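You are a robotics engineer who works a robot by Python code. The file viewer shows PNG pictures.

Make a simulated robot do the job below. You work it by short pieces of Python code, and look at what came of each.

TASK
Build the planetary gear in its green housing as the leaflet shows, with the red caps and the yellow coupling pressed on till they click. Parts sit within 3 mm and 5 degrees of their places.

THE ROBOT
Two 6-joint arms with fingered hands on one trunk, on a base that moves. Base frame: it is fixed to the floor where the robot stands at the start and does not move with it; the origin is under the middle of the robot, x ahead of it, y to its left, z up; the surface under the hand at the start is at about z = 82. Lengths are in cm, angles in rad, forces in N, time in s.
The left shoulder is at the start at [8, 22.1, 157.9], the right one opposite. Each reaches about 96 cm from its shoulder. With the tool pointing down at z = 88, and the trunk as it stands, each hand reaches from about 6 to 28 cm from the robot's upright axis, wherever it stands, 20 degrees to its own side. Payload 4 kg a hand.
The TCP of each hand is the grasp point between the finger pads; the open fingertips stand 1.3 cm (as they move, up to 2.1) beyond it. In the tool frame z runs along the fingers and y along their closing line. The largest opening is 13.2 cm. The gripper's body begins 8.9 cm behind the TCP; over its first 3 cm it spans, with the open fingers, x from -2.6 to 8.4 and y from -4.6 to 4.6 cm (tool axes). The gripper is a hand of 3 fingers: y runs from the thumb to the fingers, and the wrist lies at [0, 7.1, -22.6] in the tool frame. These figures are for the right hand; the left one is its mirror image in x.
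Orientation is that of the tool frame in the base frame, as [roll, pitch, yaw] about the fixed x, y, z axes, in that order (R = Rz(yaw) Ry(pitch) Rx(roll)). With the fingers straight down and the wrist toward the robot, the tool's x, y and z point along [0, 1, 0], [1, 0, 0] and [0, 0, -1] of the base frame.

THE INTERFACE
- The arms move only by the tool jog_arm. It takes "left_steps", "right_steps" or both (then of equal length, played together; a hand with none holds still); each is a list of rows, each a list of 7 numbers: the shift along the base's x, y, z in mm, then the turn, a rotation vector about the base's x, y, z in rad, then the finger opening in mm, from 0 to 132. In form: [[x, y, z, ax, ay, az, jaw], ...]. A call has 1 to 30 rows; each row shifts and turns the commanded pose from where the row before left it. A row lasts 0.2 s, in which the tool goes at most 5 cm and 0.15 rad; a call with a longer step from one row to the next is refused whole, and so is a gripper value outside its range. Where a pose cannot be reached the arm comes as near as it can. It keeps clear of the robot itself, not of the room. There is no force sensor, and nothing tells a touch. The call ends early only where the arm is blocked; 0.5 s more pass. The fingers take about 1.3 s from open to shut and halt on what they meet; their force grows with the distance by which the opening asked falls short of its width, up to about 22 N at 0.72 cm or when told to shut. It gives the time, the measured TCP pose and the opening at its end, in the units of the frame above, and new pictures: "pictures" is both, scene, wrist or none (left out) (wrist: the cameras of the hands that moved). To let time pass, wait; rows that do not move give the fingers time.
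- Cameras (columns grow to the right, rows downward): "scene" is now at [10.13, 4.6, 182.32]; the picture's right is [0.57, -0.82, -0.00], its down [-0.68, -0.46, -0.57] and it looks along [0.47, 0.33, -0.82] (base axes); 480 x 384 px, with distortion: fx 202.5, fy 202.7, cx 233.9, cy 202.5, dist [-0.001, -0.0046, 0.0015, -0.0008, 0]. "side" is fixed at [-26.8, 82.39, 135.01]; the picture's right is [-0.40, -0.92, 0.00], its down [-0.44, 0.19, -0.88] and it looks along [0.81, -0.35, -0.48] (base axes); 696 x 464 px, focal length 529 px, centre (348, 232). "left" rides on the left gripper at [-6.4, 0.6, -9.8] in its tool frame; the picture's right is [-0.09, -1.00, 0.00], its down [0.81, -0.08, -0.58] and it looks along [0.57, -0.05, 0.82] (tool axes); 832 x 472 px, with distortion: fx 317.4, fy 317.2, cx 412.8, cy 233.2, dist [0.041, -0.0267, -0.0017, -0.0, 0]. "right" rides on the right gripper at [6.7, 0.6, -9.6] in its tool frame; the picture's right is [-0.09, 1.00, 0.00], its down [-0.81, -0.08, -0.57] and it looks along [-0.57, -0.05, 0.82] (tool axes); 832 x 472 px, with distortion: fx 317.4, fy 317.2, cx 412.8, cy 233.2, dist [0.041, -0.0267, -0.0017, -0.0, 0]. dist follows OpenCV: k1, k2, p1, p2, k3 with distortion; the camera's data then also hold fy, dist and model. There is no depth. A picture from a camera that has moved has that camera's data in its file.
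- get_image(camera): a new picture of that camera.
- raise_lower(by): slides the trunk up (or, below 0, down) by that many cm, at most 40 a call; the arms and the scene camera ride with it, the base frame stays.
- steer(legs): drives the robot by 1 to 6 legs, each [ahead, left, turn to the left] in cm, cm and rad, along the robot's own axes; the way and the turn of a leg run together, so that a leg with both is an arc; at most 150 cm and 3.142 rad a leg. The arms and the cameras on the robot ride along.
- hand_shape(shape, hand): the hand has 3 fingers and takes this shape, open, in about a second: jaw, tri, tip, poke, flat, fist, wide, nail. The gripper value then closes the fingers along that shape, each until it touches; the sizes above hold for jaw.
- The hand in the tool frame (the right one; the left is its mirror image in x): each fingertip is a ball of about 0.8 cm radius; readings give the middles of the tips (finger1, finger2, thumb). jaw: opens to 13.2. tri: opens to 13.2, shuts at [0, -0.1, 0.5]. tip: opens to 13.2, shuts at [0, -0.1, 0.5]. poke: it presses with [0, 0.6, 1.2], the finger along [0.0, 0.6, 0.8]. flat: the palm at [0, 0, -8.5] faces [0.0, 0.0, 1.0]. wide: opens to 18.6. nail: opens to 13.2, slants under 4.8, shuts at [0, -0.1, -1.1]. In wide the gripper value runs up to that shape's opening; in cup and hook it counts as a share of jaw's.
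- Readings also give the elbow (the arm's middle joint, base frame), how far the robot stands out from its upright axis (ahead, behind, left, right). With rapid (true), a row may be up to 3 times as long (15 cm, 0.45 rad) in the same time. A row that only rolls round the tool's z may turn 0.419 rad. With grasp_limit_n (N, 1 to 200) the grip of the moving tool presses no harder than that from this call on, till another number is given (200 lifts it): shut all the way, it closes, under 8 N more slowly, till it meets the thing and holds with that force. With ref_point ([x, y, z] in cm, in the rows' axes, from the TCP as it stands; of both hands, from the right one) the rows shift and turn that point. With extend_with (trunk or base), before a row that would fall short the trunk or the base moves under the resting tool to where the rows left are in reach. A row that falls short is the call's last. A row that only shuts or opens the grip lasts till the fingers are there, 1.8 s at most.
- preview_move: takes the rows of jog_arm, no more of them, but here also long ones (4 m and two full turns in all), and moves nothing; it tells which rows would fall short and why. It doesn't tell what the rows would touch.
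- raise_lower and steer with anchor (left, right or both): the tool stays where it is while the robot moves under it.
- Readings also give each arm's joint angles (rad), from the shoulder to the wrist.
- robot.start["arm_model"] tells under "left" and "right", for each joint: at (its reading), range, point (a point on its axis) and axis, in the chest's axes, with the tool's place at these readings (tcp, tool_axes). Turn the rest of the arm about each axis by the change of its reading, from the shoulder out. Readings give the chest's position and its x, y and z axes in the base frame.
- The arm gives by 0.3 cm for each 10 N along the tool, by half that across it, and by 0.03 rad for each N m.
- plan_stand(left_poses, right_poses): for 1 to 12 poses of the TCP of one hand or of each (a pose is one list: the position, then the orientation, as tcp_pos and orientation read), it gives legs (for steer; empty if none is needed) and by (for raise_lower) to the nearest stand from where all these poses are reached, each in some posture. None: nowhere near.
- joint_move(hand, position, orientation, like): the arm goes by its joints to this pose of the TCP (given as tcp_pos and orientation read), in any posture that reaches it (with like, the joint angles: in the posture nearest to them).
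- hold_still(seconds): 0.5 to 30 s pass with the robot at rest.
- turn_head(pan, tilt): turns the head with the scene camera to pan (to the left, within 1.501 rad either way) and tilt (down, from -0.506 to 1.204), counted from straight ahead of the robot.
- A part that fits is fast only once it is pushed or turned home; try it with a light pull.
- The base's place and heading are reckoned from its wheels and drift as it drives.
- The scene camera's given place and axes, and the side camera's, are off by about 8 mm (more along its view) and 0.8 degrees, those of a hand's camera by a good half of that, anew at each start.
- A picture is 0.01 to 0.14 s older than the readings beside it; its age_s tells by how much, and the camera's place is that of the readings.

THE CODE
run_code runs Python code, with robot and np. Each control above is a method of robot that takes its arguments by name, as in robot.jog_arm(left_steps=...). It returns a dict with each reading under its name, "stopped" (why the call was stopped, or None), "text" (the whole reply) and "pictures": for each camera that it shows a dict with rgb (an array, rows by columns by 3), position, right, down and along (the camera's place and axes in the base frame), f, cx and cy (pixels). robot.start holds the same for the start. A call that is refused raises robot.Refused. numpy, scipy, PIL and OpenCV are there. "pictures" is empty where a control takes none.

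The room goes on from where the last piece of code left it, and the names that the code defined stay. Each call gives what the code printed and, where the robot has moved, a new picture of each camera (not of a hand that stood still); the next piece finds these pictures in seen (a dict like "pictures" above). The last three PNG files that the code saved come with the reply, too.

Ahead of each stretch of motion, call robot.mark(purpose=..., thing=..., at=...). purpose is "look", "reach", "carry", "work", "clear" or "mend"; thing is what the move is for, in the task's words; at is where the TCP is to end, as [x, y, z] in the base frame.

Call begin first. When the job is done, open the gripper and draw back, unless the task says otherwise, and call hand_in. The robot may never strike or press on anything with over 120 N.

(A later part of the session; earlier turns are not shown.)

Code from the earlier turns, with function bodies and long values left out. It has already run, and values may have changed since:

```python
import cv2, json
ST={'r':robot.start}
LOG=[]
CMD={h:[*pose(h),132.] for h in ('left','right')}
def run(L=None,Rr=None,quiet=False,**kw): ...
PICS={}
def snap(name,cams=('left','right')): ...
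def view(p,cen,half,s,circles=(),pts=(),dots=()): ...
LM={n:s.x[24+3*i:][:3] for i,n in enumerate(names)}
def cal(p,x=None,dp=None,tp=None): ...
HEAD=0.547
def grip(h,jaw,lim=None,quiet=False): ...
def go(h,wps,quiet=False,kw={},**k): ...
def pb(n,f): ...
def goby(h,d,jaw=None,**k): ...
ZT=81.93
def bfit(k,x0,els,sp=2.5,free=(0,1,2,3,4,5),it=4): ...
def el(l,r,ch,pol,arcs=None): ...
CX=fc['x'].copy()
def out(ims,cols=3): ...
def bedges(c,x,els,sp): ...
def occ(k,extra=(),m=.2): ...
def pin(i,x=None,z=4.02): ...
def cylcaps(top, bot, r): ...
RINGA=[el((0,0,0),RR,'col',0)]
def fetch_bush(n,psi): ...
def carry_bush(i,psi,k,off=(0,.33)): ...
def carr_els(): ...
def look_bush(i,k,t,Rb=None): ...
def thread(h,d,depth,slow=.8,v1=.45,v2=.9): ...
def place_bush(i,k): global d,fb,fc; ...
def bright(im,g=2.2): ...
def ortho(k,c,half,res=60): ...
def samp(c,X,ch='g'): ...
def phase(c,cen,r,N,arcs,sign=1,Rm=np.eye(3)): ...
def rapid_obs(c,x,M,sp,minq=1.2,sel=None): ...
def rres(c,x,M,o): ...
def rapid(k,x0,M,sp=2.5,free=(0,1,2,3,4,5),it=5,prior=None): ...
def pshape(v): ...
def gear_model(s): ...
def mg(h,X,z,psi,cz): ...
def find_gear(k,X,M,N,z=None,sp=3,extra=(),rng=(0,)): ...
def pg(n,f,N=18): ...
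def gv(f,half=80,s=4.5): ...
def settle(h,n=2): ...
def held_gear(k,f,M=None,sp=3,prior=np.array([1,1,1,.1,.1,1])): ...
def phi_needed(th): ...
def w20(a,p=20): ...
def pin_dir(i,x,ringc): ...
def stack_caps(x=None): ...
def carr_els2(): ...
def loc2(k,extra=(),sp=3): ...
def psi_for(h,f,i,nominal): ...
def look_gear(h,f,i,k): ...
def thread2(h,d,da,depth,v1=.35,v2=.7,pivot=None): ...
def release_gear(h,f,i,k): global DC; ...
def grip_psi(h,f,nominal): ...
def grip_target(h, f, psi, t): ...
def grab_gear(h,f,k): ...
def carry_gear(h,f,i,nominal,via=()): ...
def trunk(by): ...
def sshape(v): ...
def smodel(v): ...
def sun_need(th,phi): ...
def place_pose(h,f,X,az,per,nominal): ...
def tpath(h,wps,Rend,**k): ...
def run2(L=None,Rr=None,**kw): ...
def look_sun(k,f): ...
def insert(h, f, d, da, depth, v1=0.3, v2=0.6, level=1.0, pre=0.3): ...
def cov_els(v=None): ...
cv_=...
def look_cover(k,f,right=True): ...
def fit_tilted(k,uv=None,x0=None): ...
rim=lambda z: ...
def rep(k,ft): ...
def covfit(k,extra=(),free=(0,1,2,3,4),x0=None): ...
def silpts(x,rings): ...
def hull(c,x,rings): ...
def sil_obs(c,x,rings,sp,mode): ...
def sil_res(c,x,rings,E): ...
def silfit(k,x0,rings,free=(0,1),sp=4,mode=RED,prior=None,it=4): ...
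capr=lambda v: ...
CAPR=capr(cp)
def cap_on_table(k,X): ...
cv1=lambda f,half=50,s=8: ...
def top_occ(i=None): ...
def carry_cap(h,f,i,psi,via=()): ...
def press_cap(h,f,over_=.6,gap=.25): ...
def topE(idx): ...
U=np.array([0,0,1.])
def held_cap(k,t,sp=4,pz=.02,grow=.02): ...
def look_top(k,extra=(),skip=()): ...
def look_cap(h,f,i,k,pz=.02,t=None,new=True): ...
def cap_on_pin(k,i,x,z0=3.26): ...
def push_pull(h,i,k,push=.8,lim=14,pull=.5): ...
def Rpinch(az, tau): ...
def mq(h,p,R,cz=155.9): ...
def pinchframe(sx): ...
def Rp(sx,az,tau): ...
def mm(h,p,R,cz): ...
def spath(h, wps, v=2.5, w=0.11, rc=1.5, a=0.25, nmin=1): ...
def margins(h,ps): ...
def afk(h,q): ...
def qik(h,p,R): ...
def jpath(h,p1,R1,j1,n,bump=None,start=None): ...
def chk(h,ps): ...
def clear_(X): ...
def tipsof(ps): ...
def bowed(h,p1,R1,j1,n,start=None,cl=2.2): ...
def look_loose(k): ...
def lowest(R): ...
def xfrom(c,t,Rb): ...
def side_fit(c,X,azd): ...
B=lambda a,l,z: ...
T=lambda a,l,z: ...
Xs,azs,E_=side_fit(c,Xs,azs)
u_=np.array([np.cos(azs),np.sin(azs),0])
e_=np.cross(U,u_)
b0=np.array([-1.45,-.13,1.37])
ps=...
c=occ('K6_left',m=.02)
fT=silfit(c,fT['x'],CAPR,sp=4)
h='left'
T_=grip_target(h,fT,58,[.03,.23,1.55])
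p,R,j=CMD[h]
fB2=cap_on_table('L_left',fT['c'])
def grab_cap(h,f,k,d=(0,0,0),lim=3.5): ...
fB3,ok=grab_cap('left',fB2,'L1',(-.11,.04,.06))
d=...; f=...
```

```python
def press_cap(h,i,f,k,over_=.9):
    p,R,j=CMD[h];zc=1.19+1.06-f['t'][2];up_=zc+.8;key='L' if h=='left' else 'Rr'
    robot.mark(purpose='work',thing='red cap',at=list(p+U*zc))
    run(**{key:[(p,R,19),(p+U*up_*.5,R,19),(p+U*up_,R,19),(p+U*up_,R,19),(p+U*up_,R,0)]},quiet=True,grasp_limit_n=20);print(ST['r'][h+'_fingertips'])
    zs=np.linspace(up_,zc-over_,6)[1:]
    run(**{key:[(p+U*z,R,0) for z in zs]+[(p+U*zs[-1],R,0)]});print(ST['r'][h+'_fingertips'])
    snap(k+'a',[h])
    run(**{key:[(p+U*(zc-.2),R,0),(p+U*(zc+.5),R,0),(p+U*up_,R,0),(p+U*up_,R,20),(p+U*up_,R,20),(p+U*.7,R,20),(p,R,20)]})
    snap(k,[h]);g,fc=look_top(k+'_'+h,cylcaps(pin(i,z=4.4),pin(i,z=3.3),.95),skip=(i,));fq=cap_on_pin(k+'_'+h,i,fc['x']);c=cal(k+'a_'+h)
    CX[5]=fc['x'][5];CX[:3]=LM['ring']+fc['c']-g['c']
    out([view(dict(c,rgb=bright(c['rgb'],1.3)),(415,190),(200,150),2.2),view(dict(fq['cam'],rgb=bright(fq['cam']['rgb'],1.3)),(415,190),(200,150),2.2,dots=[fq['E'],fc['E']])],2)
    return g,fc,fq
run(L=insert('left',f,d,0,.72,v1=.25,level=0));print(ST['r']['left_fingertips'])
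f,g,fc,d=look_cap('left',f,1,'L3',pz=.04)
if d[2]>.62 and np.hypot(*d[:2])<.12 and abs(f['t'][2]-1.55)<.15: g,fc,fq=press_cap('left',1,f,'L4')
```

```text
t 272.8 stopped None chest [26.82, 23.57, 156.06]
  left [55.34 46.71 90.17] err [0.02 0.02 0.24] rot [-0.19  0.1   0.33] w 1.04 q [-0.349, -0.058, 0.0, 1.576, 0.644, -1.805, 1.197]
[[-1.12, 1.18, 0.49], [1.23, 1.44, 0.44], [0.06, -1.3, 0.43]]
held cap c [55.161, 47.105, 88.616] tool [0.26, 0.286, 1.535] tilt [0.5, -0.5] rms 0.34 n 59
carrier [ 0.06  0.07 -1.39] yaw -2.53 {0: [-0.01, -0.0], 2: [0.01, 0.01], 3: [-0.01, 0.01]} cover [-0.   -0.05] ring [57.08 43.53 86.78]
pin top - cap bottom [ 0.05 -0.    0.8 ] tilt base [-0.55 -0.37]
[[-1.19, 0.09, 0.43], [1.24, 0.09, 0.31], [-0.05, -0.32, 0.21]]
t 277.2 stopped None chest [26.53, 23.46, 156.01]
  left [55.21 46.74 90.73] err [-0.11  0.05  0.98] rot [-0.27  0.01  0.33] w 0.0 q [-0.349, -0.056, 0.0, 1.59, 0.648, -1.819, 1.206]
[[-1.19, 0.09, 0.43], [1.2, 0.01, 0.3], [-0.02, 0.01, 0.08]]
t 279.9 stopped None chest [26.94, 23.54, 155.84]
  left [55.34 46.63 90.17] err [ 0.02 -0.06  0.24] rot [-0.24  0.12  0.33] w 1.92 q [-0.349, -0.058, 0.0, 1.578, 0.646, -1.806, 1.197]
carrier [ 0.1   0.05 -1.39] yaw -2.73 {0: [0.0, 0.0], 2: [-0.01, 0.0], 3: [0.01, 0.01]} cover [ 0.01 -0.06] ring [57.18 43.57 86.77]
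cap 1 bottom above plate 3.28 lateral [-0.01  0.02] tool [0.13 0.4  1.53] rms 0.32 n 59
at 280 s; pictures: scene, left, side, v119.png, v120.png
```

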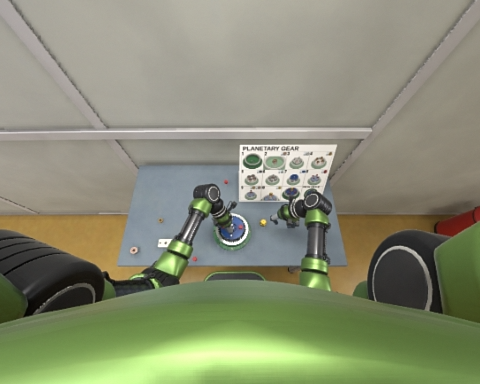

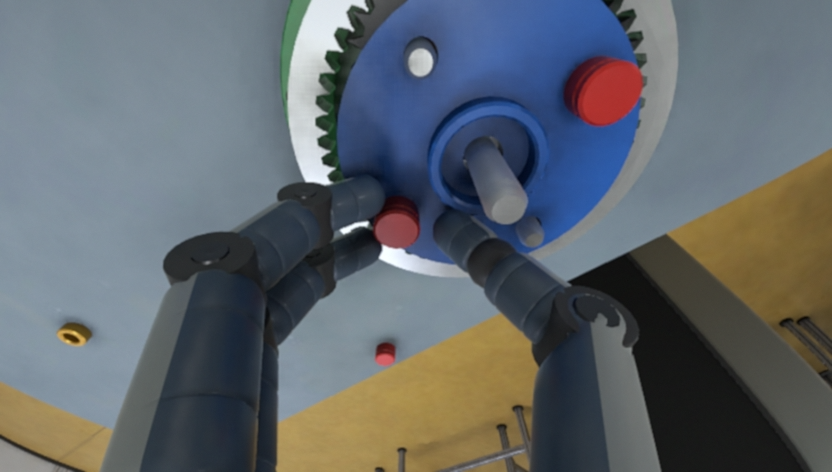

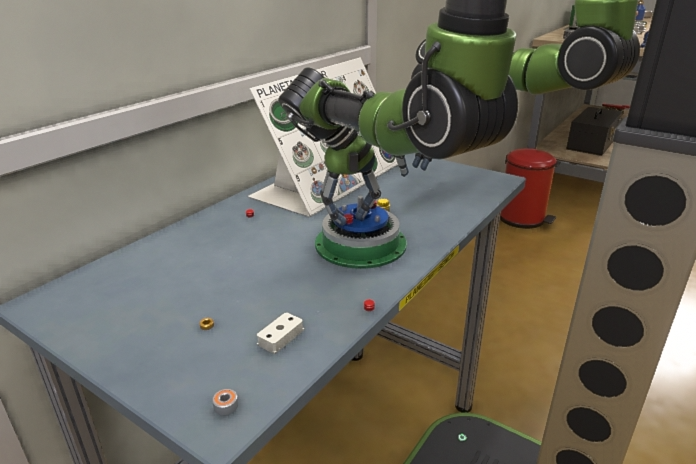

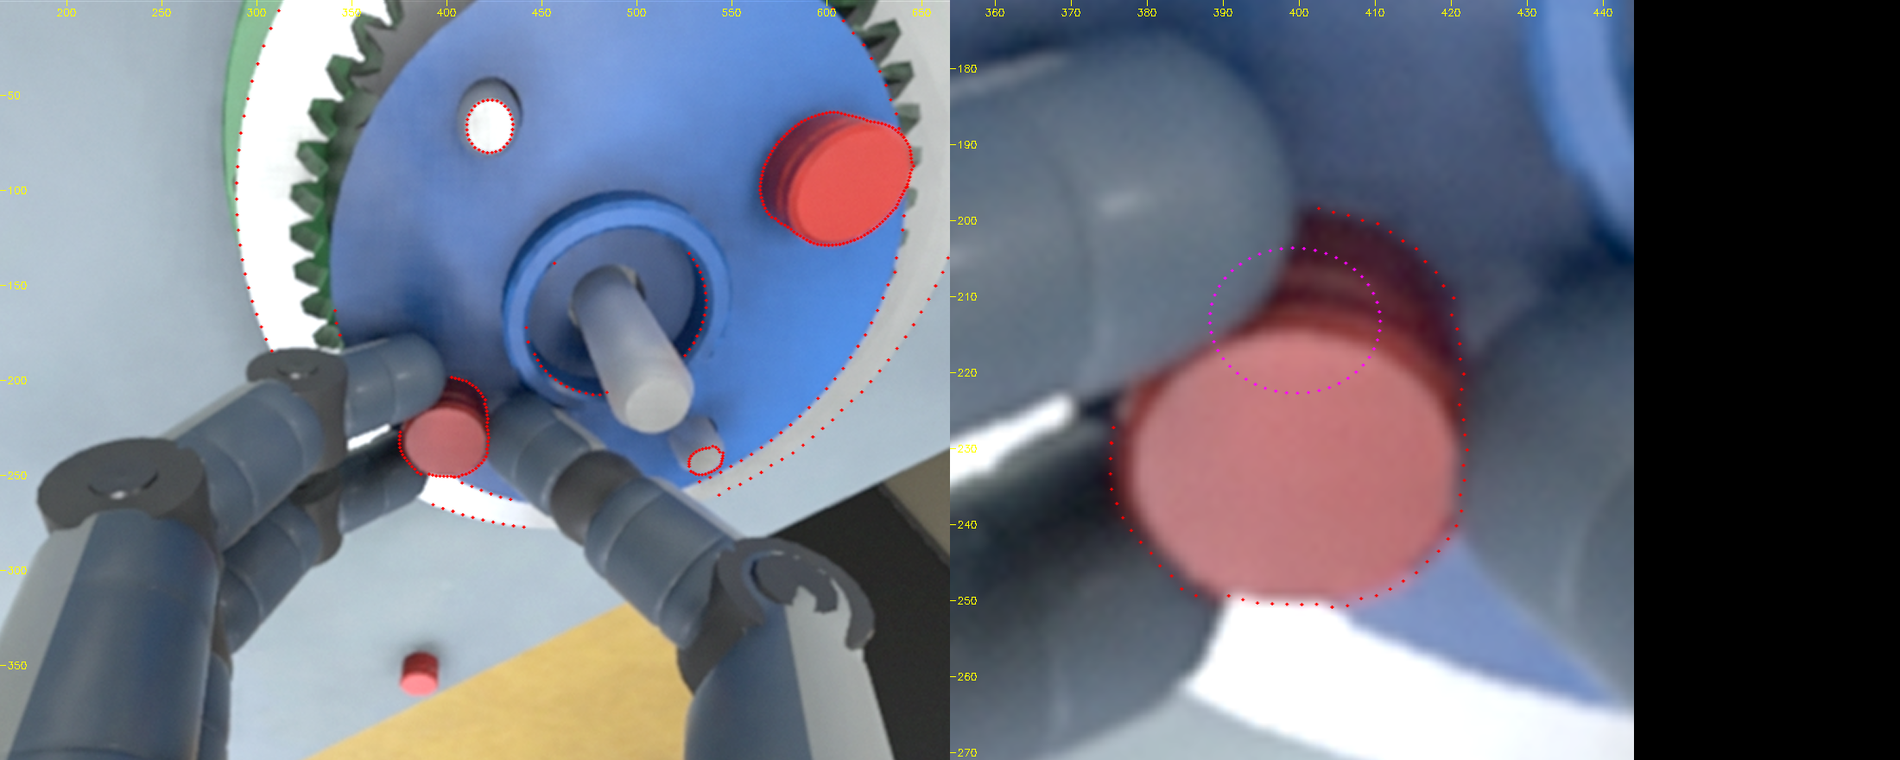

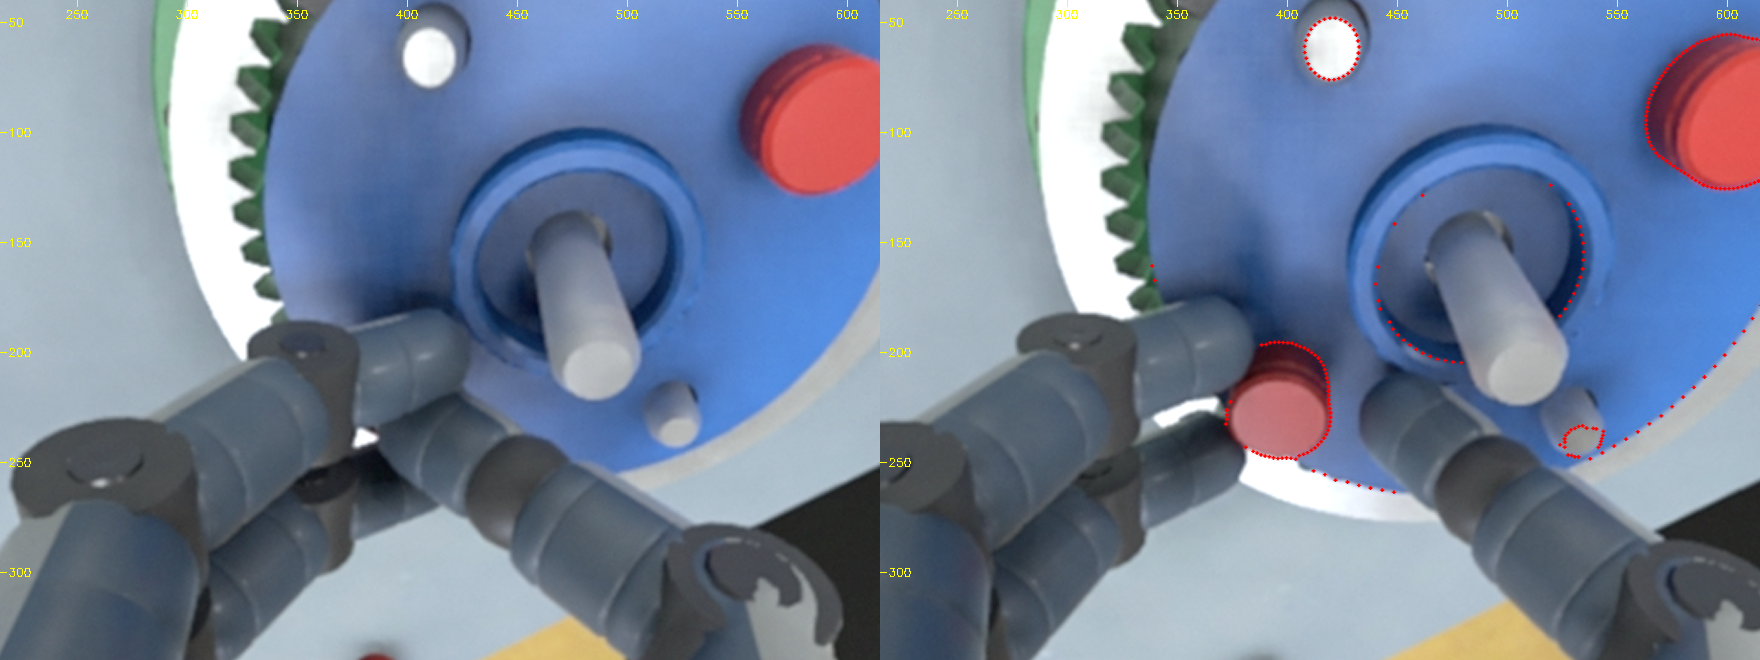

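```python
import inspect
robot.mark(purpose='work',thing='red cap',at=list(CMD['left'][0]+[0,0,.55]))
grip('left',0,2.5,quiet=True);settle('left',1);goby('left',[0,0,.55],v=.25)
print(ST['r']['left_fingertips'],ST['r']['left_width'])
snap('pt1',['left']);g,fc=look_top('pt1_left',cylcaps(pin(1,z=4.2),pin(1,z=3.3),.95),skip=(1,));fq=cap_on_pin('pt1_left',1,fc['x'],3.5)
out([view(dict(fq['cam'],rgb=bright(fq['cam']['rgb'],1.3)),(415,190),(200,150),2.6,dots=[fq['E'],fc['E']])])
```

```text
tips [[-1.25, 1.27, 0.5], [1.17, 1.55, 0.42], [-0.05, -1.26, 0.41]]
t 282.0 stopped None chest [26.97, 23.56, 155.84]
  left [55.33 46.52 90.61] err [ 0.01 -0.17  0.13] rot [-0.27  0.01  0.33] w 1.03 q [-0.353, -0.059, 0.0, 1.592, 0.648, -1.813, 1.208]
[[-1.25, 1.27, 0.5], [1.2, 1.44, 0.44], [-0.05, -1.26, 0.41]] 1.03
carrier [ 0.1  -0.   -1.39] yaw -2.17 {0: [-0.01, 0.0], 2: [0.0, 0.01], 3: [-0.0, 0.01]} cover [ 0.01 -0.06] ring [57.1  43.5  86.76]
cap 1 bottom above plate 3.71 lateral [ 0.02 -0.05] tool [0.23 0.31 1.51] rms 0.59 n 49
at 282 s; pictures: scene, left, side, v121.png
```

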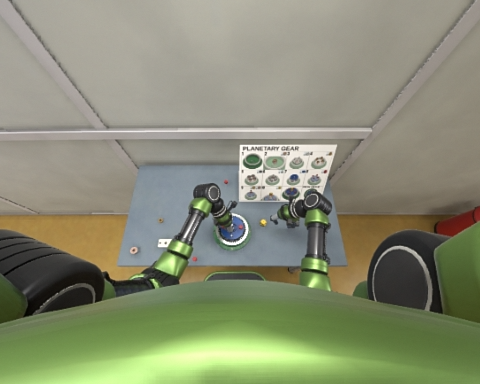

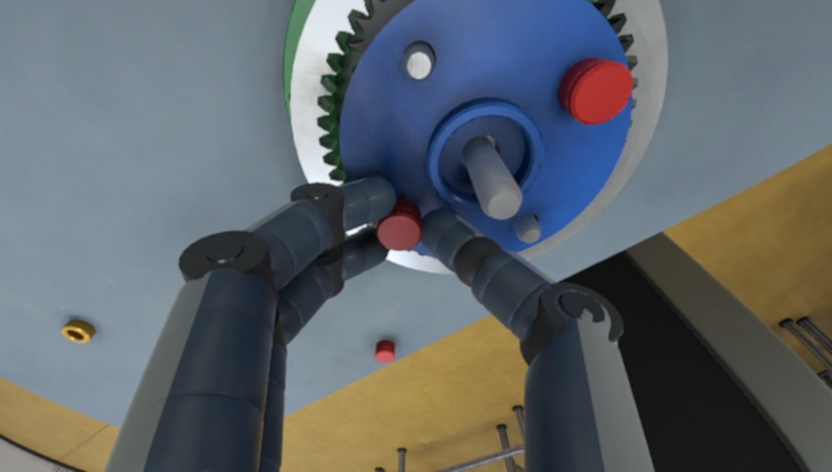

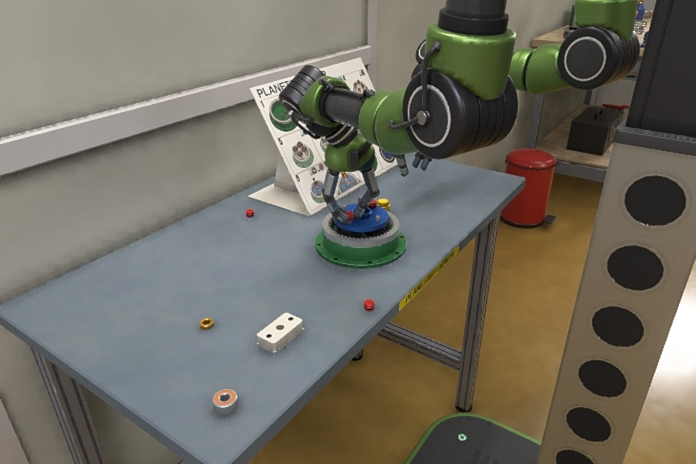

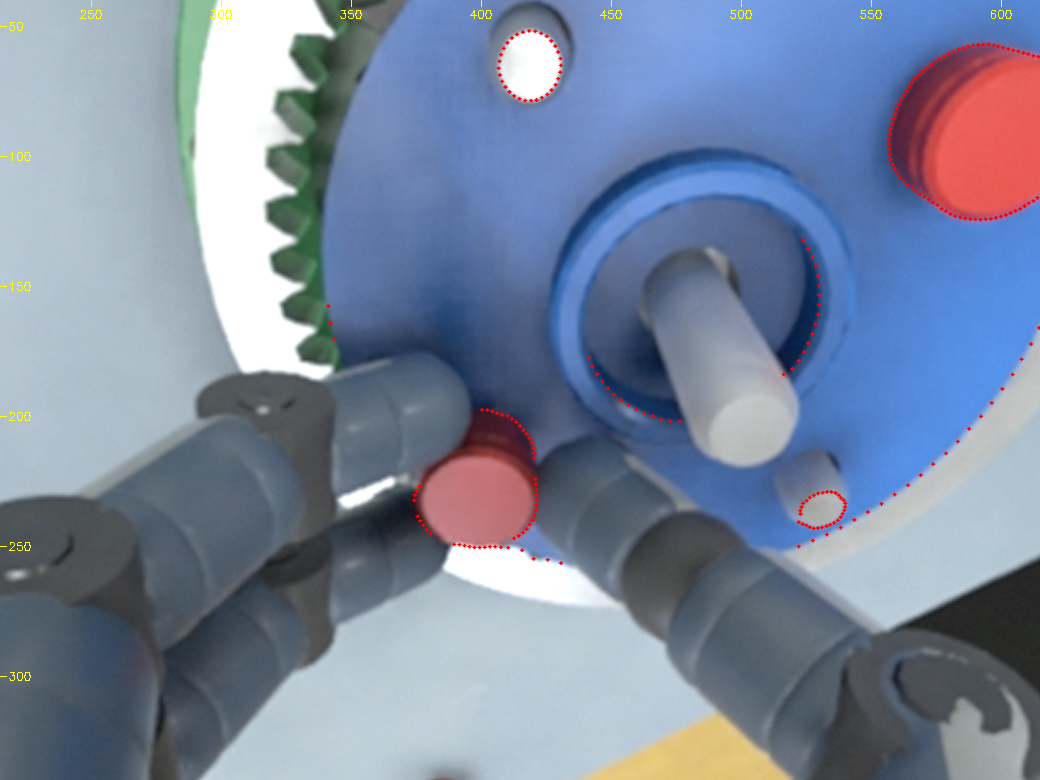

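```python
ims=[]
for k in ['L4_left','pt1_left']:
    ex=top_occ()+cylcaps(pin(1,z=4.4),pin(1,z=3.3),.95)
    g=bfit(occ(k,ex+cylcaps(LM['ring']+[0,0,1.2],LM['ring']+[0,0,1.0],5.5)),np.r_[LM['ring'],0,0,0],RINGA,sp=5,free=(0,1,2))
    x=CX.copy();x[:3]=CX[:3]-LM['ring']+g['c']
    c=occ(k,ex,m=.1)
    E=topE([0,2])+[el([0,0,2.18+cv_['ht']],1.98,'col',0)]
    f=bfit(c,x,topE([0,2]),sp=5,free=(0,1,2,3,4,5))
    print(k,c['tcp'],'ring',g['c'],'carrier',f['c']-g['c'],np.degrees(f['tilt']),'rms',f['rms'])
    sh=bfit(cal(k),np.r_[g['c']+[.1,.05,5.53],0,0,0],[el([0,0,0],.46,'g',0)],sp=7,free=(0,1))
    print(' shaft top',sh['c']-g['c'],sh['rms'])
    ims.append(view(dict(c,rgb=bright(c['rgb'],1.4)),g['c']+[0,0,1.6],(190,150),2.4,dots=[f['E'],sh['E']],circles=[(x[:3]+[0,0,3.0],5.39),(x[:3]+[0,0,3.86],1.63)]))
out(ims,1)
```

```text
L4_left [55.39 46.74 90.18] ring [57.18 43.57 86.77] carrier [ 0.14  0.   -1.36] [-0.53 -0.34] rms 0.40002909146201227
 shaft top [0.1  0.06 5.53] 0.2571152557925745
pt1_left [55.42 46.59 90.59] ring [57.1  43.5  86.76] carrier [ 0.15 -0.06 -1.37] [-0.89 -0.58] rms 0.5431432117271178
 shaft top [0.09 0.01 5.53] 0.1638065122105456
at 282 s; pictures: v122.png
```

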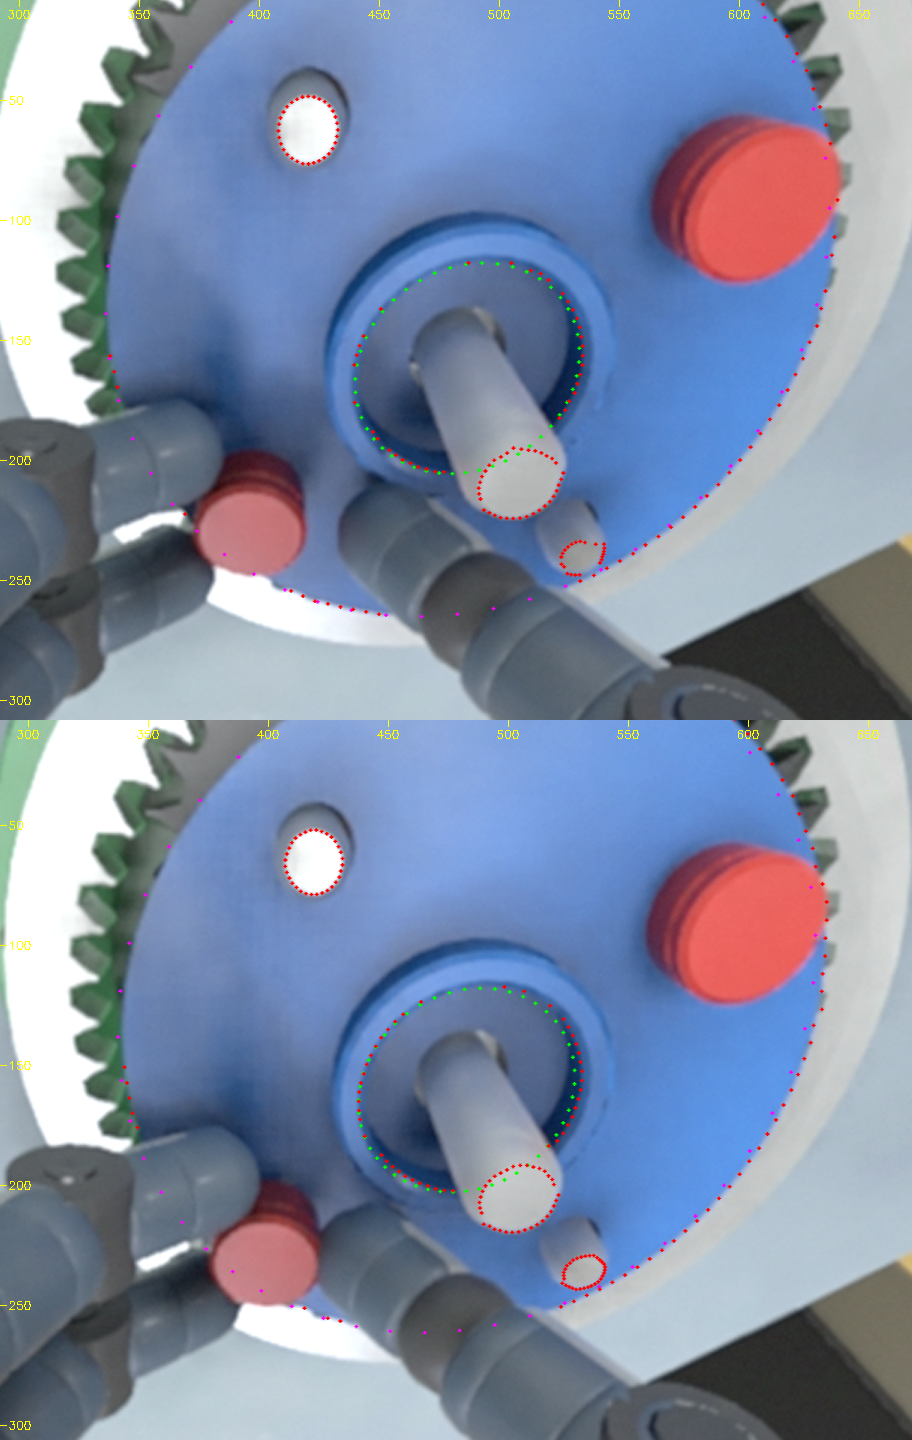

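```python
print([k for k in PICS if k[0] in 'IJKL'])
c=cal('L4a_left');print(c['tcp'],c['tips'])
out([view(dict(c,rgb=bright(c['rgb'],1.4)),(440,190),(200,150),2.6)])
```

```text
['I_right', 'J_right', 'K_right', 'L_right', 'I_left', 'I1_left', 'I2_left', 'I3_left', 'I4a_left', 'I4_left', 'I5_left', 'J_left', 'J_side', 'J_scene', 'K_left', 'K1_left', 'K2_left', 'K3_left', 'K4_left', 'K5_left', 'K6_left', 'L_left', 'L1_left', 'L2_left', 'L3_left', 'L4a_left', 'L4_left']
[55.3  46.8  90.73] [[-1.19  0.09  0.43]
 [ 1.2   0.01  0.3 ]
 [-0.02  0.01  0.08]]
at 282 s; pictures: v123.png
```

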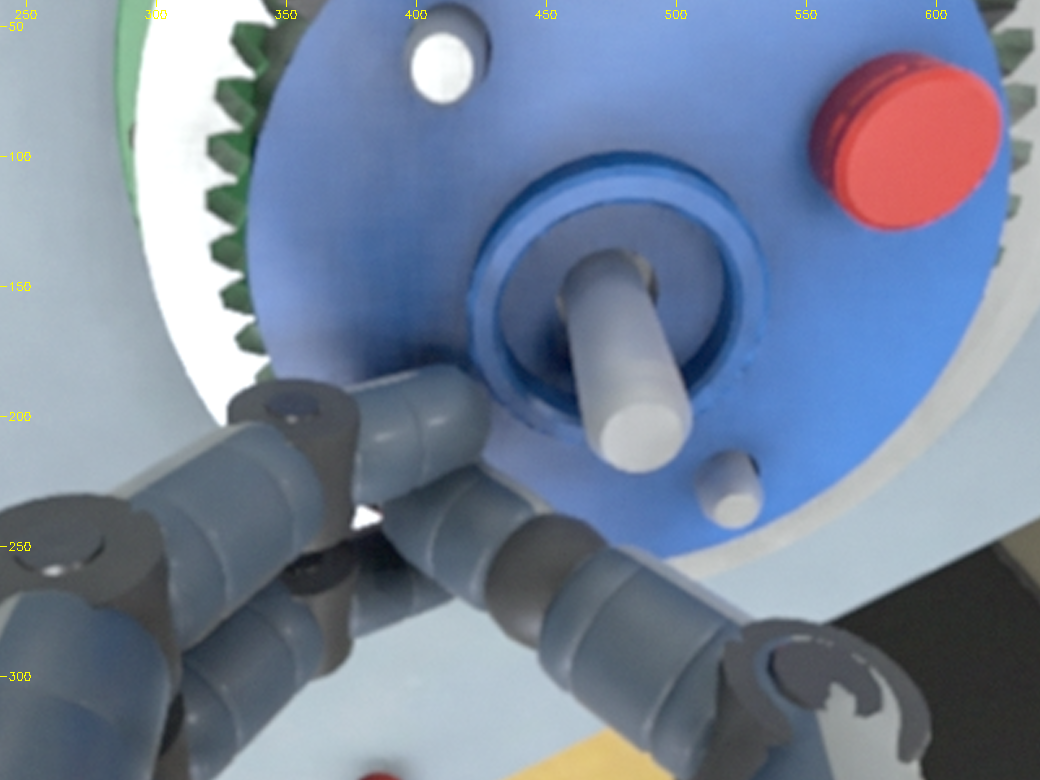

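```python
for k in ['I3_left','I4a_left','I4_left','I5_left','L3_left','L4a_left','L4_left','pt1_left']:
    c=PICS[k];print(k,c['tcp'],c['tips'].tolist(),c['w'])
ims=[]
for k in ['I4a_left','I4_left','I5_left']:
    c=cal(k);ims.append(view(dict(c,rgb=bright(c['rgb'],1.4)),(415,190),(200,130),2.2))
out(ims,1)
print(LOG[-1]['text'])
```

```text
I3_left [55.08 46.67 90.29] [[-1.15, 1.12, 0.49], [1.19, 1.3, 0.52], [0.01, -1.4, 0.4]] 0.84
I4a_left [55.01 46.6  89.69] [[-1.19, -0.2, 0.02], [1.15, 0.04, 0.08], [0.0, -0.23, -0.05]] 0.3
I4_left [55.08 46.81 90.77] [[-1.17, -0.02, 0.24], [1.23, 0.08, 0.35], [0.01, -0.16, 0.21]] 0.0
I5_left [55.03 46.84 91.36] [[-1.17, 1.75, 0.54], [1.14, 1.63, 0.52], [-0.05, -1.89, 0.31]] 2.02
L3_left [55.34 46.71 90.17] [[-1.12, 1.18, 0.49], [1.23, 1.44, 0.44], [0.06, -1.3, 0.43]] 1.04
L4a_left [55.21 46.74 90.73] [[-1.19, 0.09, 0.43], [1.2, 0.01, 0.3], [-0.02, 0.01, 0.08]] 0.0
L4_left [55.34 46.63 90.17] [[-1.25, 1.68, 0.52], [1.13, 1.67, 0.52], [-0.02, -1.93, 0.32]] 1.92
pt1_left [55.33 46.52 90.61] [[-1.25, 1.27, 0.5], [1.2, 1.44, 0.44], [-0.05, -1.26, 0.41]] 1.03
time: 282.0
left_tcp_pos: [55.33, 46.52, 90.61]
left_orientation: [-3.137, 0.001, 2.909]
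left_width: 1.03
left_shape: jaw
left_fingertips: [[-1.25, 1.27, 0.5], [1.2, 1.44, 0.44], [-0.05, -1.26, 0.41]]
left_joint angles: [-0.353, -0.059, 0.0, 1.592, 0.648, -1.813, 1.208]
left_elbow: [23.42, 47.07, 118.07]
right_tcp_pos: [70.24, 24.65, 90.95]
right_orientation: [3.142, 0.002, 0.413]
right_width: 3.91
right_shape: jaw
right_fingertips: [[1.2, 2.73, 0.53], [-1.19, 2.82, 0.54], [0.08, -2.86, 0.41]]
right_joint angles: [0.23, -0.227, 0.0, 1.765, 0.696, -1.606, 1.478]
right_elbow: [40.72, 7.18, 118.62]
left joints allow a turn about the tool's z of: [0.349, -1.745]
trunk travel left (down, up): [-81.2, 2.8]
robot x, y, heading: [26.31, 23.63, 0.547]
stands out: [47.7, 29.0, 31.3, 34.9]
chest position: [26.97, 23.56, 155.84]
chest axes: [[0.8523, 0.5231, -0.0013], [-0.5231, 0.8523, 0.0001], [0.0012, 0.0006, 1.0]]
head pan, tilt: [0.0, 1.15]
at 282 s; pictures: v124.png
```

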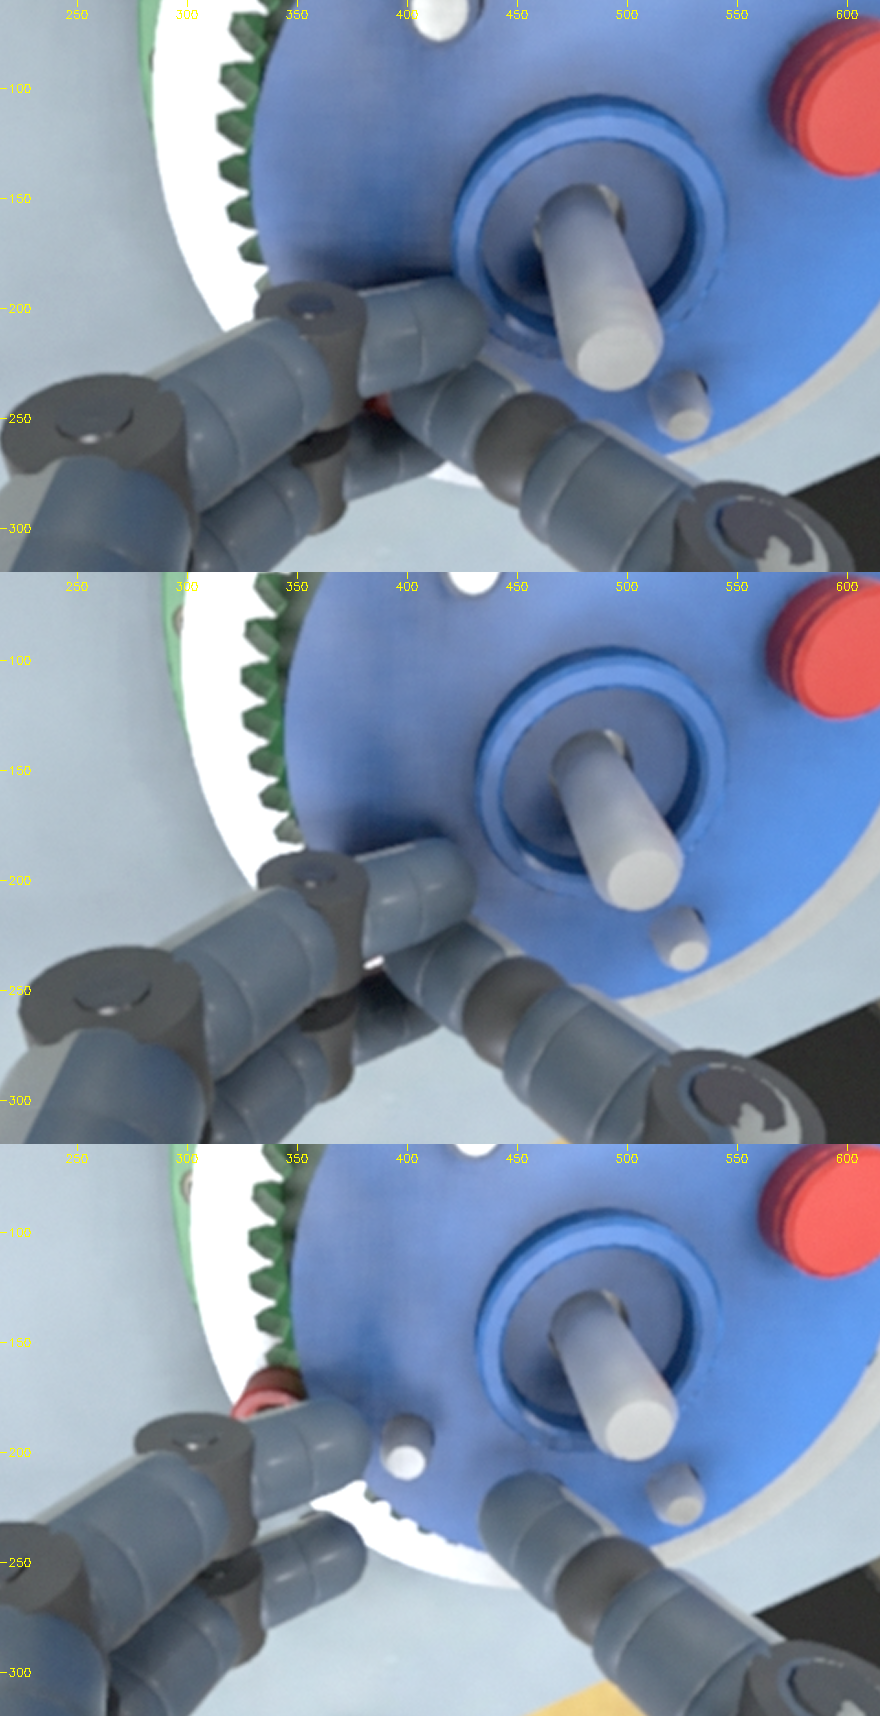

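```python
print([k for k in PICS if k[0] in 'FGH'])
for r in LOG[-75:]:
    print(r['time'],np.array(r['left_tcp_pos']),r['left_width'],r['left_fingertips'],'| R',np.array(r['right_tcp_pos']),r['right_width'],r['right_fingertips'] if r['right_width']<3 else '')
```

```text
[[-1.2, 6.74, 0.51], [1.21, 6.82, 0.51], [-0.02, -6.86, 0.36]] | R [60.29 28.18 87.44] 2.36 [[1.16, 2.01, 0.56], [-1.13, 1.98, 0.5], [0.04, -2.18, 0.5]]
196.5 [69.72 69.91 83.4 ] 10.13 [[-1.23, 6.09, 0.55], [1.27, 5.93, 0.49], [0.01, -6.0, 0.39]] | R [60.31 28.2  87.45] 2.36 [[1.16, 2.01, 0.56], [-1.13, 1.98, 0.5], [0.04, -2.18, 0.5]]
197.2 [69.73 69.91 83.44] 10.09 [[-1.17, 6.04, 0.48], [1.27, 5.93, 0.49], [-0.06, -5.86, 0.39]] | R [60.3  28.19 87.45] 2.36 [[1.16, 2.01, 0.56], [-1.13, 1.98, 0.5], [0.04, -2.18, 0.5]]
198.2 [69.63 70.11 84.39] 10.06 [[-1.17, 6.04, 0.48], [1.27, 5.93, 0.49], [-0.06, -5.86, 0.39]] | R [60.29 28.19 87.46] 2.36 [[1.16, 2.01, 0.56], [-1.13, 1.98, 0.5], [0.04, -2.18, 0.5]]
201.5 [57.32 43.22 94.5 ] 8.55 [[-1.22, 5.03, 0.54], [1.19, 5.19, 0.6], [0.06, -4.63, 0.52]] | R [60.3  28.18 87.46] 2.36 [[1.16, 2.01, 0.56], [-1.13, 1.98, 0.5], [0.04, -2.18, 0.5]]
207.9 [54.47 44.75 94.43] 6.75 [[-1.19, 4.22, 0.52], [1.16, 4.19, 0.41], [0.01, -4.22, 0.44]] | R [60.29 28.17 87.46] 2.36 [[1.16, 2.01, 0.56], [-1.13, 1.98, 0.5], [0.04, -2.18, 0.5]]
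210.2 [65.29 58.36 87.23] 2.4 [[-1.19, 2.05, 0.49], [1.21, 1.97, 0.45], [-0.01, -2.12, 0.42]] | R [60.34 28.52 83.41] 2.36 [[1.12, 1.79, 0.54], [-1.28, 1.88, 0.46], [0.06, -2.05, 0.36]]
210.9 [65.3  58.35 87.26] 2.38 [[-1.19, 2.05, 0.49], [1.21, 1.97, 0.45], [-0.01, -2.12, 0.42]] | R [60.31 28.34 83.43] 2.15 [[1.12, 1.79, 0.54], [-1.28, 1.88, 0.46], [0.06, -2.05, 0.36]]
212.1 [65.3  58.36 87.26] 2.38 [[-1.19, 2.05, 0.49], [1.21, 1.97, 0.45], [-0.01, -2.12, 0.42]] | R [60.26 28.33 83.41] 0.96 [[1.19, 1.14, 0.44], [-1.2, 1.21, 0.49], [0.02, -1.38, 0.38]]
212.4 [65.28 58.35 87.27] 2.38 [[-1.19, 2.05, 0.49], [1.21, 1.97, 0.45], [-0.01, -2.12, 0.42]] | R [60.26 28.32 83.42] 0.87 [[1.19, 1.14, 0.44], [-1.2, 1.21, 0.49], [0.02, -1.38, 0.38]]
213.4 [65.29 58.34 87.26] 2.38 [[-1.19, 2.05, 0.49], [1.21, 1.97, 0.45], [-0.01, -2.12, 0.42]] | R [60.26 28.44 84.66] 0.83 [[1.19, 1.14, 0.44], [-1.13, 1.29, 0.66], [0.02, -1.38, 0.38]]
215.7 [65.28 58.36 87.26] 2.38 [[-1.19, 2.05, 0.49], [1.21, 1.97, 0.45], [-0.01, -2.12, 0.42]] | R [59.34 40.09 91.6 ] 0.82 [[1.19, 1.14, 0.44], [-1.25, 1.17, 0.48], [0.02, -1.38, 0.38]]
217.4 [65.28 58.33 87.26] 2.38 [[-1.19, 2.05, 0.49], [1.21, 1.97, 0.45], [-0.01, -2.12, 0.42]] | R [58.93 40.21 90.1 ] 0.83 [[1.19, 1.14, 0.44], [-1.23, 1.13, 0.45], [0.02, -1.38, 0.38]]
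220.7 [65.28 58.35 87.26] 2.38 [[-1.19, 2.05, 0.49], [1.21, 1.97, 0.45], [-0.01, -2.12, 0.42]] | R [59.01 40.19 91.07] 0.22 [[1.19, 0.87, 0.53], [-1.23, 0.75, 0.49], [0.06, -0.76, 0.16]]
222.3 [65.22 58.13 87.26] 2.38 [[-1.19, 2.05, 0.49], [1.21, 1.97, 0.45], [-0.01, -2.12, 0.42]] | R [59.17 40.09 90.91] 0.41 [[1.2, 1.02, 0.48], [-1.22, 0.98, 0.55], [0.03, -0.58, 0.13]]
223.9 [65.13 58.36 87.11] 2.38 [[-1.19, 2.05, 0.49], [1.21, 1.97, 0.45], [-0.01, -2.12, 0.42]] | R [58.99 40.22 89.96] 2.04 [[1.21, 1.76, 0.62], [-1.21, 1.82, 0.56], [-0.01, -1.97, 0.3]]
225.1 [65.12 58.36 87.1 ] 2.38 [[-1.19, 2.05, 0.49], [1.21, 1.97, 0.45], [-0.01, -2.12, 0.42]] | R [58.96 40.21 89.94] 0.95 [[1.19, 1.45, 0.57], [-1.23, 1.2, 0.47], [0.03, -1.36, 0.4]]
225.4 [65.13 58.35 87.11] 2.38 [[-1.19, 2.05, 0.49], [1.21, 1.97, 0.45], [-0.01, -2.12, 0.42]] | R [58.97 40.2  89.94] 0.98 [[1.19, 1.45, 0.57], [-1.23, 1.2, 0.47], [0.03, -1.36, 0.4]]
226.4 [65.12 58.36 87.1 ] 2.38 [[-1.19, 2.05, 0.49], [1.21, 1.97, 0.45], [-0.01, -2.12, 0.42]] | R [58.9  40.18 90.41] 0.97 [[1.2, 1.54, 0.59], [-1.23, 1.2, 0.47], [0.03, -1.36, 0.4]]
227.5 [65.12 58.35 87.09] 2.38 [[-1.19, 2.05, 0.49], [1.21, 1.97, 0.45], [-0.01, -2.12, 0.42]] | R [58.94 40.18 90.63] 1.68 [[1.17, 1.74, 0.53], [-1.22, 1.59, 0.61], [-0.08, -1.76, 0.4]]
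229.7 [65.65 58.27 83.44] 2.25 [[-1.26, 1.91, 0.49], [1.17, 1.92, 0.52], [0.01, -1.97, 0.44]] | R [70.26 24.53 90.98] 3.91 
230.3 [65.62 58.51 83.54] 2.25 [[-1.26, 1.91, 0.49], [1.17, 1.92, 0.52], [0.01, -1.97, 0.44]] | R [70.28 24.53 90.98] 3.91 
231.6 [65.48 58.29 83.36] 0.91 [[-1.15, 1.12, 0.49], [1.19, 1.3, 0.52], [0.05, -1.38, 0.34]] | R [70.29 24.55 90.98] 3.91 
231.9 [65.48 58.28 83.36] 0.9 [[-1.15, 1.12, 0.49], [1.19, 1.3, 0.52], [0.05, -1.38, 0.34]] | R [70.27 24.53 90.99] 3.91 
233.0 [65.37 58.42 84.61] 0.9 [[-1.15, 1.12, 0.49], [1.19, 1.3, 0.52], [0.07, -1.3, 0.46]] | R [70.26 24.54 90.99] 3.91 
234.9 [54.83 46.56 91.39] 0.89 [[-1.15, 1.12, 0.49], [1.19, 1.3, 0.52], [0.07, -1.3, 0.46]] | R [70.23 24.61 90.94] 3.91 
236.6 [55.08 46.67 90.29] 0.84 [[-1.15, 1.12, 0.49], [1.19, 1.3, 0.52], [0.01, -1.4, 0.4]] | R [70.18 24.6  90.96] 3.91 
238.4 [55.01 46.6  89.69] 0.3 [[-1.19, -0.2, 0.02], [1.15, 0.04, 0.08], [0.0, -0.23, -0.05]] | R [70.17 24.46 91.06] 3.91 
239.5 [55.05 46.61 90.06] 0.0 [[-1.25, -0.19, 0.02], [1.22, -0.21, 0.08], [-0.05, 0.01, 0.02]] | R [70.21 24.49 91.06] 3.91 
240.9 [55.08 46.81 90.77] 0.0 [[-1.17, -0.02, 0.24], [1.23, 0.08, 0.35], [0.01, -0.16, 0.21]] | R [70.13 24.56 90.95] 3.91 
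242.2 [55.03 46.84 91.36] 2.02 [[-1.17, 1.75, 0.54], [1.14, 1.63, 0.52], [-0.05, -1.89, 0.31]] | R [70.13 24.55 90.95] 3.91 
247.5 [54.61 51.98 89.06] 2.62 [[-1.17, 2.03, 0.45], [1.19, 2.06, 0.46], [0.02, -2.21, 0.5]] | R [70.11 24.58 90.95] 3.91 
249.0 [55.23 49.88 88.42] 2.42 [[-1.15, 1.81, 0.44], [1.17, 1.82, 0.48], [0.0, -1.83, 0.24]] | R [70.11 24.58 90.95] 3.91 
249.9 [55.32 49.87 88.5 ] 2.05 [[-1.13, 1.87, 0.51], [1.25, 1.98, 0.54], [0.01, -1.77, 0.4]] | R [70.14 24.64 90.97] 3.91 
250.9 [55.14 49.96 88.4 ] 0.84 [[-1.22, 0.78, 0.51], [1.13, 1.57, 0.56], [0.0, -1.65, 0.44]] | R [70.13 24.66 90.98] 3.91 
251.3 [55.11 49.94 88.38] 0.94 [[-1.17, 0.65, 0.36], [1.17, 1.5, 0.53], [0.02, -1.48, 0.38]] | R [70.12 24.66 90.98] 3.91 
252.3 [55.36 49.99 88.69] 0.83 [[-1.17, 0.65, 0.36], [1.21, 1.42, 0.59], [-0.06, -1.46, 0.4]] | R [70.17 24.62 90.99] 3.91 
258.4 [56.53 61.59 83.94] 0.83 [[-1.17, 0.65, 0.36], [1.21, 1.42, 0.59], [-0.06, -1.46, 0.4]] | R [70.19 24.64 90.96] 3.91 
260.0 [56.57 61.42 83.64] 1.99 [[-1.16, 1.65, 0.53], [1.22, 1.84, 0.56], [0.06, -1.89, 0.43]] | R [70.18 24.62 90.96] 3.91 
260.6 [56.57 61.47 83.7 ] 3.13 [[-1.21, 2.56, 0.51], [1.15, 2.28, 0.52], [-0.01, -2.49, 0.45]] | R [70.19 24.64 90.96] 3.91 
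262.2 [54.   63.38 83.81] 3.02 [[-1.13, 2.29, 0.53], [1.15, 2.28, 0.52], [-0.01, -2.49, 0.45]] | R [70.13 24.62 90.99] 3.91 
264.0 [56.52 64.43 84.92] 3.02 [[-1.13, 2.29, 0.53], [1.15, 2.28, 0.52], [-0.01, -2.49, 0.45]] | R [70.15 24.63 90.99] 3.91 
265.7 [57.46 61.77 83.54] 2.35 [[-1.22, 1.9, 0.47], [1.19, 1.84, 0.47], [0.0, -2.02, 0.42]] | R [70.16 24.63 90.99] 3.91 
266.3 [57.55 61.92 83.4 ] 2.36 [[-1.22, 1.9, 0.47], [1.19, 1.84, 0.47], [0.0, -2.02, 0.42]] | R [70.15 24.62 90.99] 3.91 
267.7 [57.59 61.93 83.41] 1.11 [[-1.12, 1.18, 0.49], [1.23, 1.33, 0.46], [0.01, -1.37, 0.31]] | R [70.16 24.62 90.98] 3.91 
268.0 [57.59 61.93 83.41] 1.0 [[-1.12, 1.18, 0.49], [1.23, 1.33, 0.46], [0.03, -1.43, 0.34]] | R [70.15 24.62 90.99] 3.91 
269.0 [57.56 61.68 84.56] 0.99 [[-1.12, 1.18, 0.49], [1.23, 1.33, 0.46], [0.03, -1.43, 0.34]] | R [70.15 24.62 90.99] 3.91 
271.0 [55.27 47.06 91.65] 1.0 [[-1.12, 1.18, 0.49], [1.23, 1.33, 0.46], [0.03, -1.43, 0.34]] | R [70.17 24.63 90.98] 3.91 
272.8 [55.34 46.71 90.17] 1.04 [[-1.12, 1.18, 0.49], [1.23, 1.44, 0.44], [0.06, -1.3, 0.43]] | R [70.15 24.64 90.99] 3.91 
275.9 [55.31 46.5  91.51] 0.0 [[-1.19, 0.09, 0.43], [1.24, 0.09, 0.31], [-0.05, -0.32, 0.21]] | R [70.16 24.61 90.98] 3.91 
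277.2 [55.21 46.74 90.73] 0.0 [[-1.19, 0.09, 0.43], [1.2, 0.01, 0.3], [-0.02, 0.01, 0.08]] | R [70.19 24.62 91.02] 3.91 
279.9 [55.34 46.63 90.17] 1.92 [[-1.25, 1.68, 0.52], [1.13, 1.67, 0.52], [-0.02, -1.93, 0.32]] | R [70.23 24.64 90.96] 3.91 
280.8 [55.39 46.62 90.12] 0.96 [[-1.25, 1.27, 0.5], [1.17, 1.55, 0.42], [-0.05, -1.26, 0.41]] | R [70.25 24.63 90.95] 3.91 
281.0 [55.33 46.7  90.12] 0.98 [[-1.25, 1.27, 0.5], [1.2, 1.44, 0.44], [-0.05, -1.26, 0.41]] | R [70.25 24.66 90.95] 3.91 
282.0 [55.33 46.52 90.61] 1.03 [[-1.25, 1.27, 0.5], [1.2, 1.44, 0.44], [-0.05, -1.26, 0.41]] | R [70.24 24.65 90.95] 3.91
at 282 s; pictures: none, as the robot has not moved
```

```python
ks=[k for k in PICS if k.endswith('right') and 'tcp' in PICS[k] and np.linalg.norm(PICS[k]['tcp'][:2]-[59,40.2])<1 and 89<PICS[k]['tcp'][2]<92]
ks=ks[-7:]
ims=[]
for k in ks:
    c=PICS[k];print(k,c['tcp'],c['w'])
for k in ks[-4:]:
    c=cal(k);ims.append(view(dict(c,rgb=bright(c['rgb'],1.4)),(415,190),(130,100),2.6))
out(ims,2)
```

```text
r_right [59.4  40.54 91.76] 0.68
A1_right [59.37 40.18 91.26] 4.13
H2_right [59.34 40.09 91.6 ] 0.82
H3_right [58.93 40.21 90.1 ] 0.83
H4_right [59.17 40.09 90.91] 0.41
H5_right [58.99 40.22 89.96] 2.04
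H6_right [58.9  40.18 90.41] 0.97
at 282 s; pictures: v125.png
```

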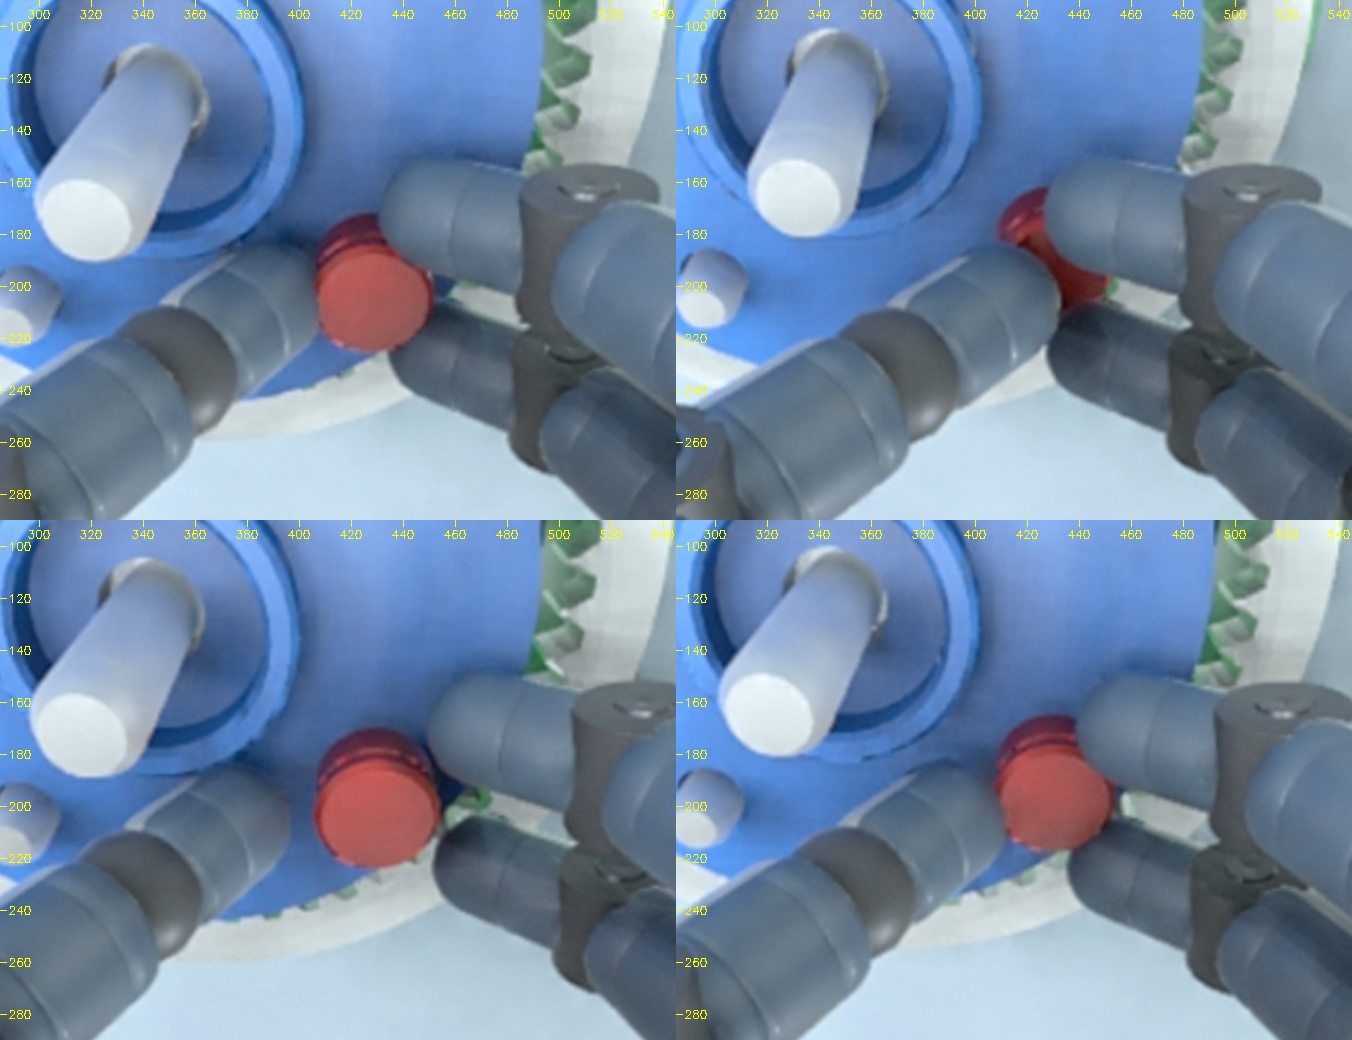

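```python
ims=[]
for k in ['J_left','K_left','K1_left','K2_left','K3_left','K4_left','K5_left','K6_left']:
    c=cal(k);print(k,c['tcp'],c['w'])
    rgb=c['rgb'].astype(int);m=((rgb[...,0]>1.7*rgb[...,1])&(rgb[...,0]>1.6*rgb[...,2])&(rgb[...,0]>60)).astype(np.uint8)
    n,lab,st,cen=cv2.connectedComponentsWithStats(m)
    cand=[i for i in range(1,n) if st[i,4]>150]
    i=min(cand,key=lambda i:np.hypot(*(cen[i]-[405,215])))
    ims.append(view(dict(c,rgb=bright(c['rgb'],1.6)),cen[i],(40,40),5))
out(ims,4)
```

```text
J_left [55.12 46.91 91.32] 2.02
K_left [54.72 51.99 89.18] 2.62
K1_left [55.29 49.92 88.44] 2.42
K2_left [55.4  50.07 88.72] 0.83
K3_left [56.61 61.61 83.96] 0.83
K4_left [56.67 61.54 83.66] 1.99
K5_left [54.13 63.5  83.77] 3.02
K6_left [56.66 64.46 84.89] 3.02
at 282 s; pictures: v126.png
```

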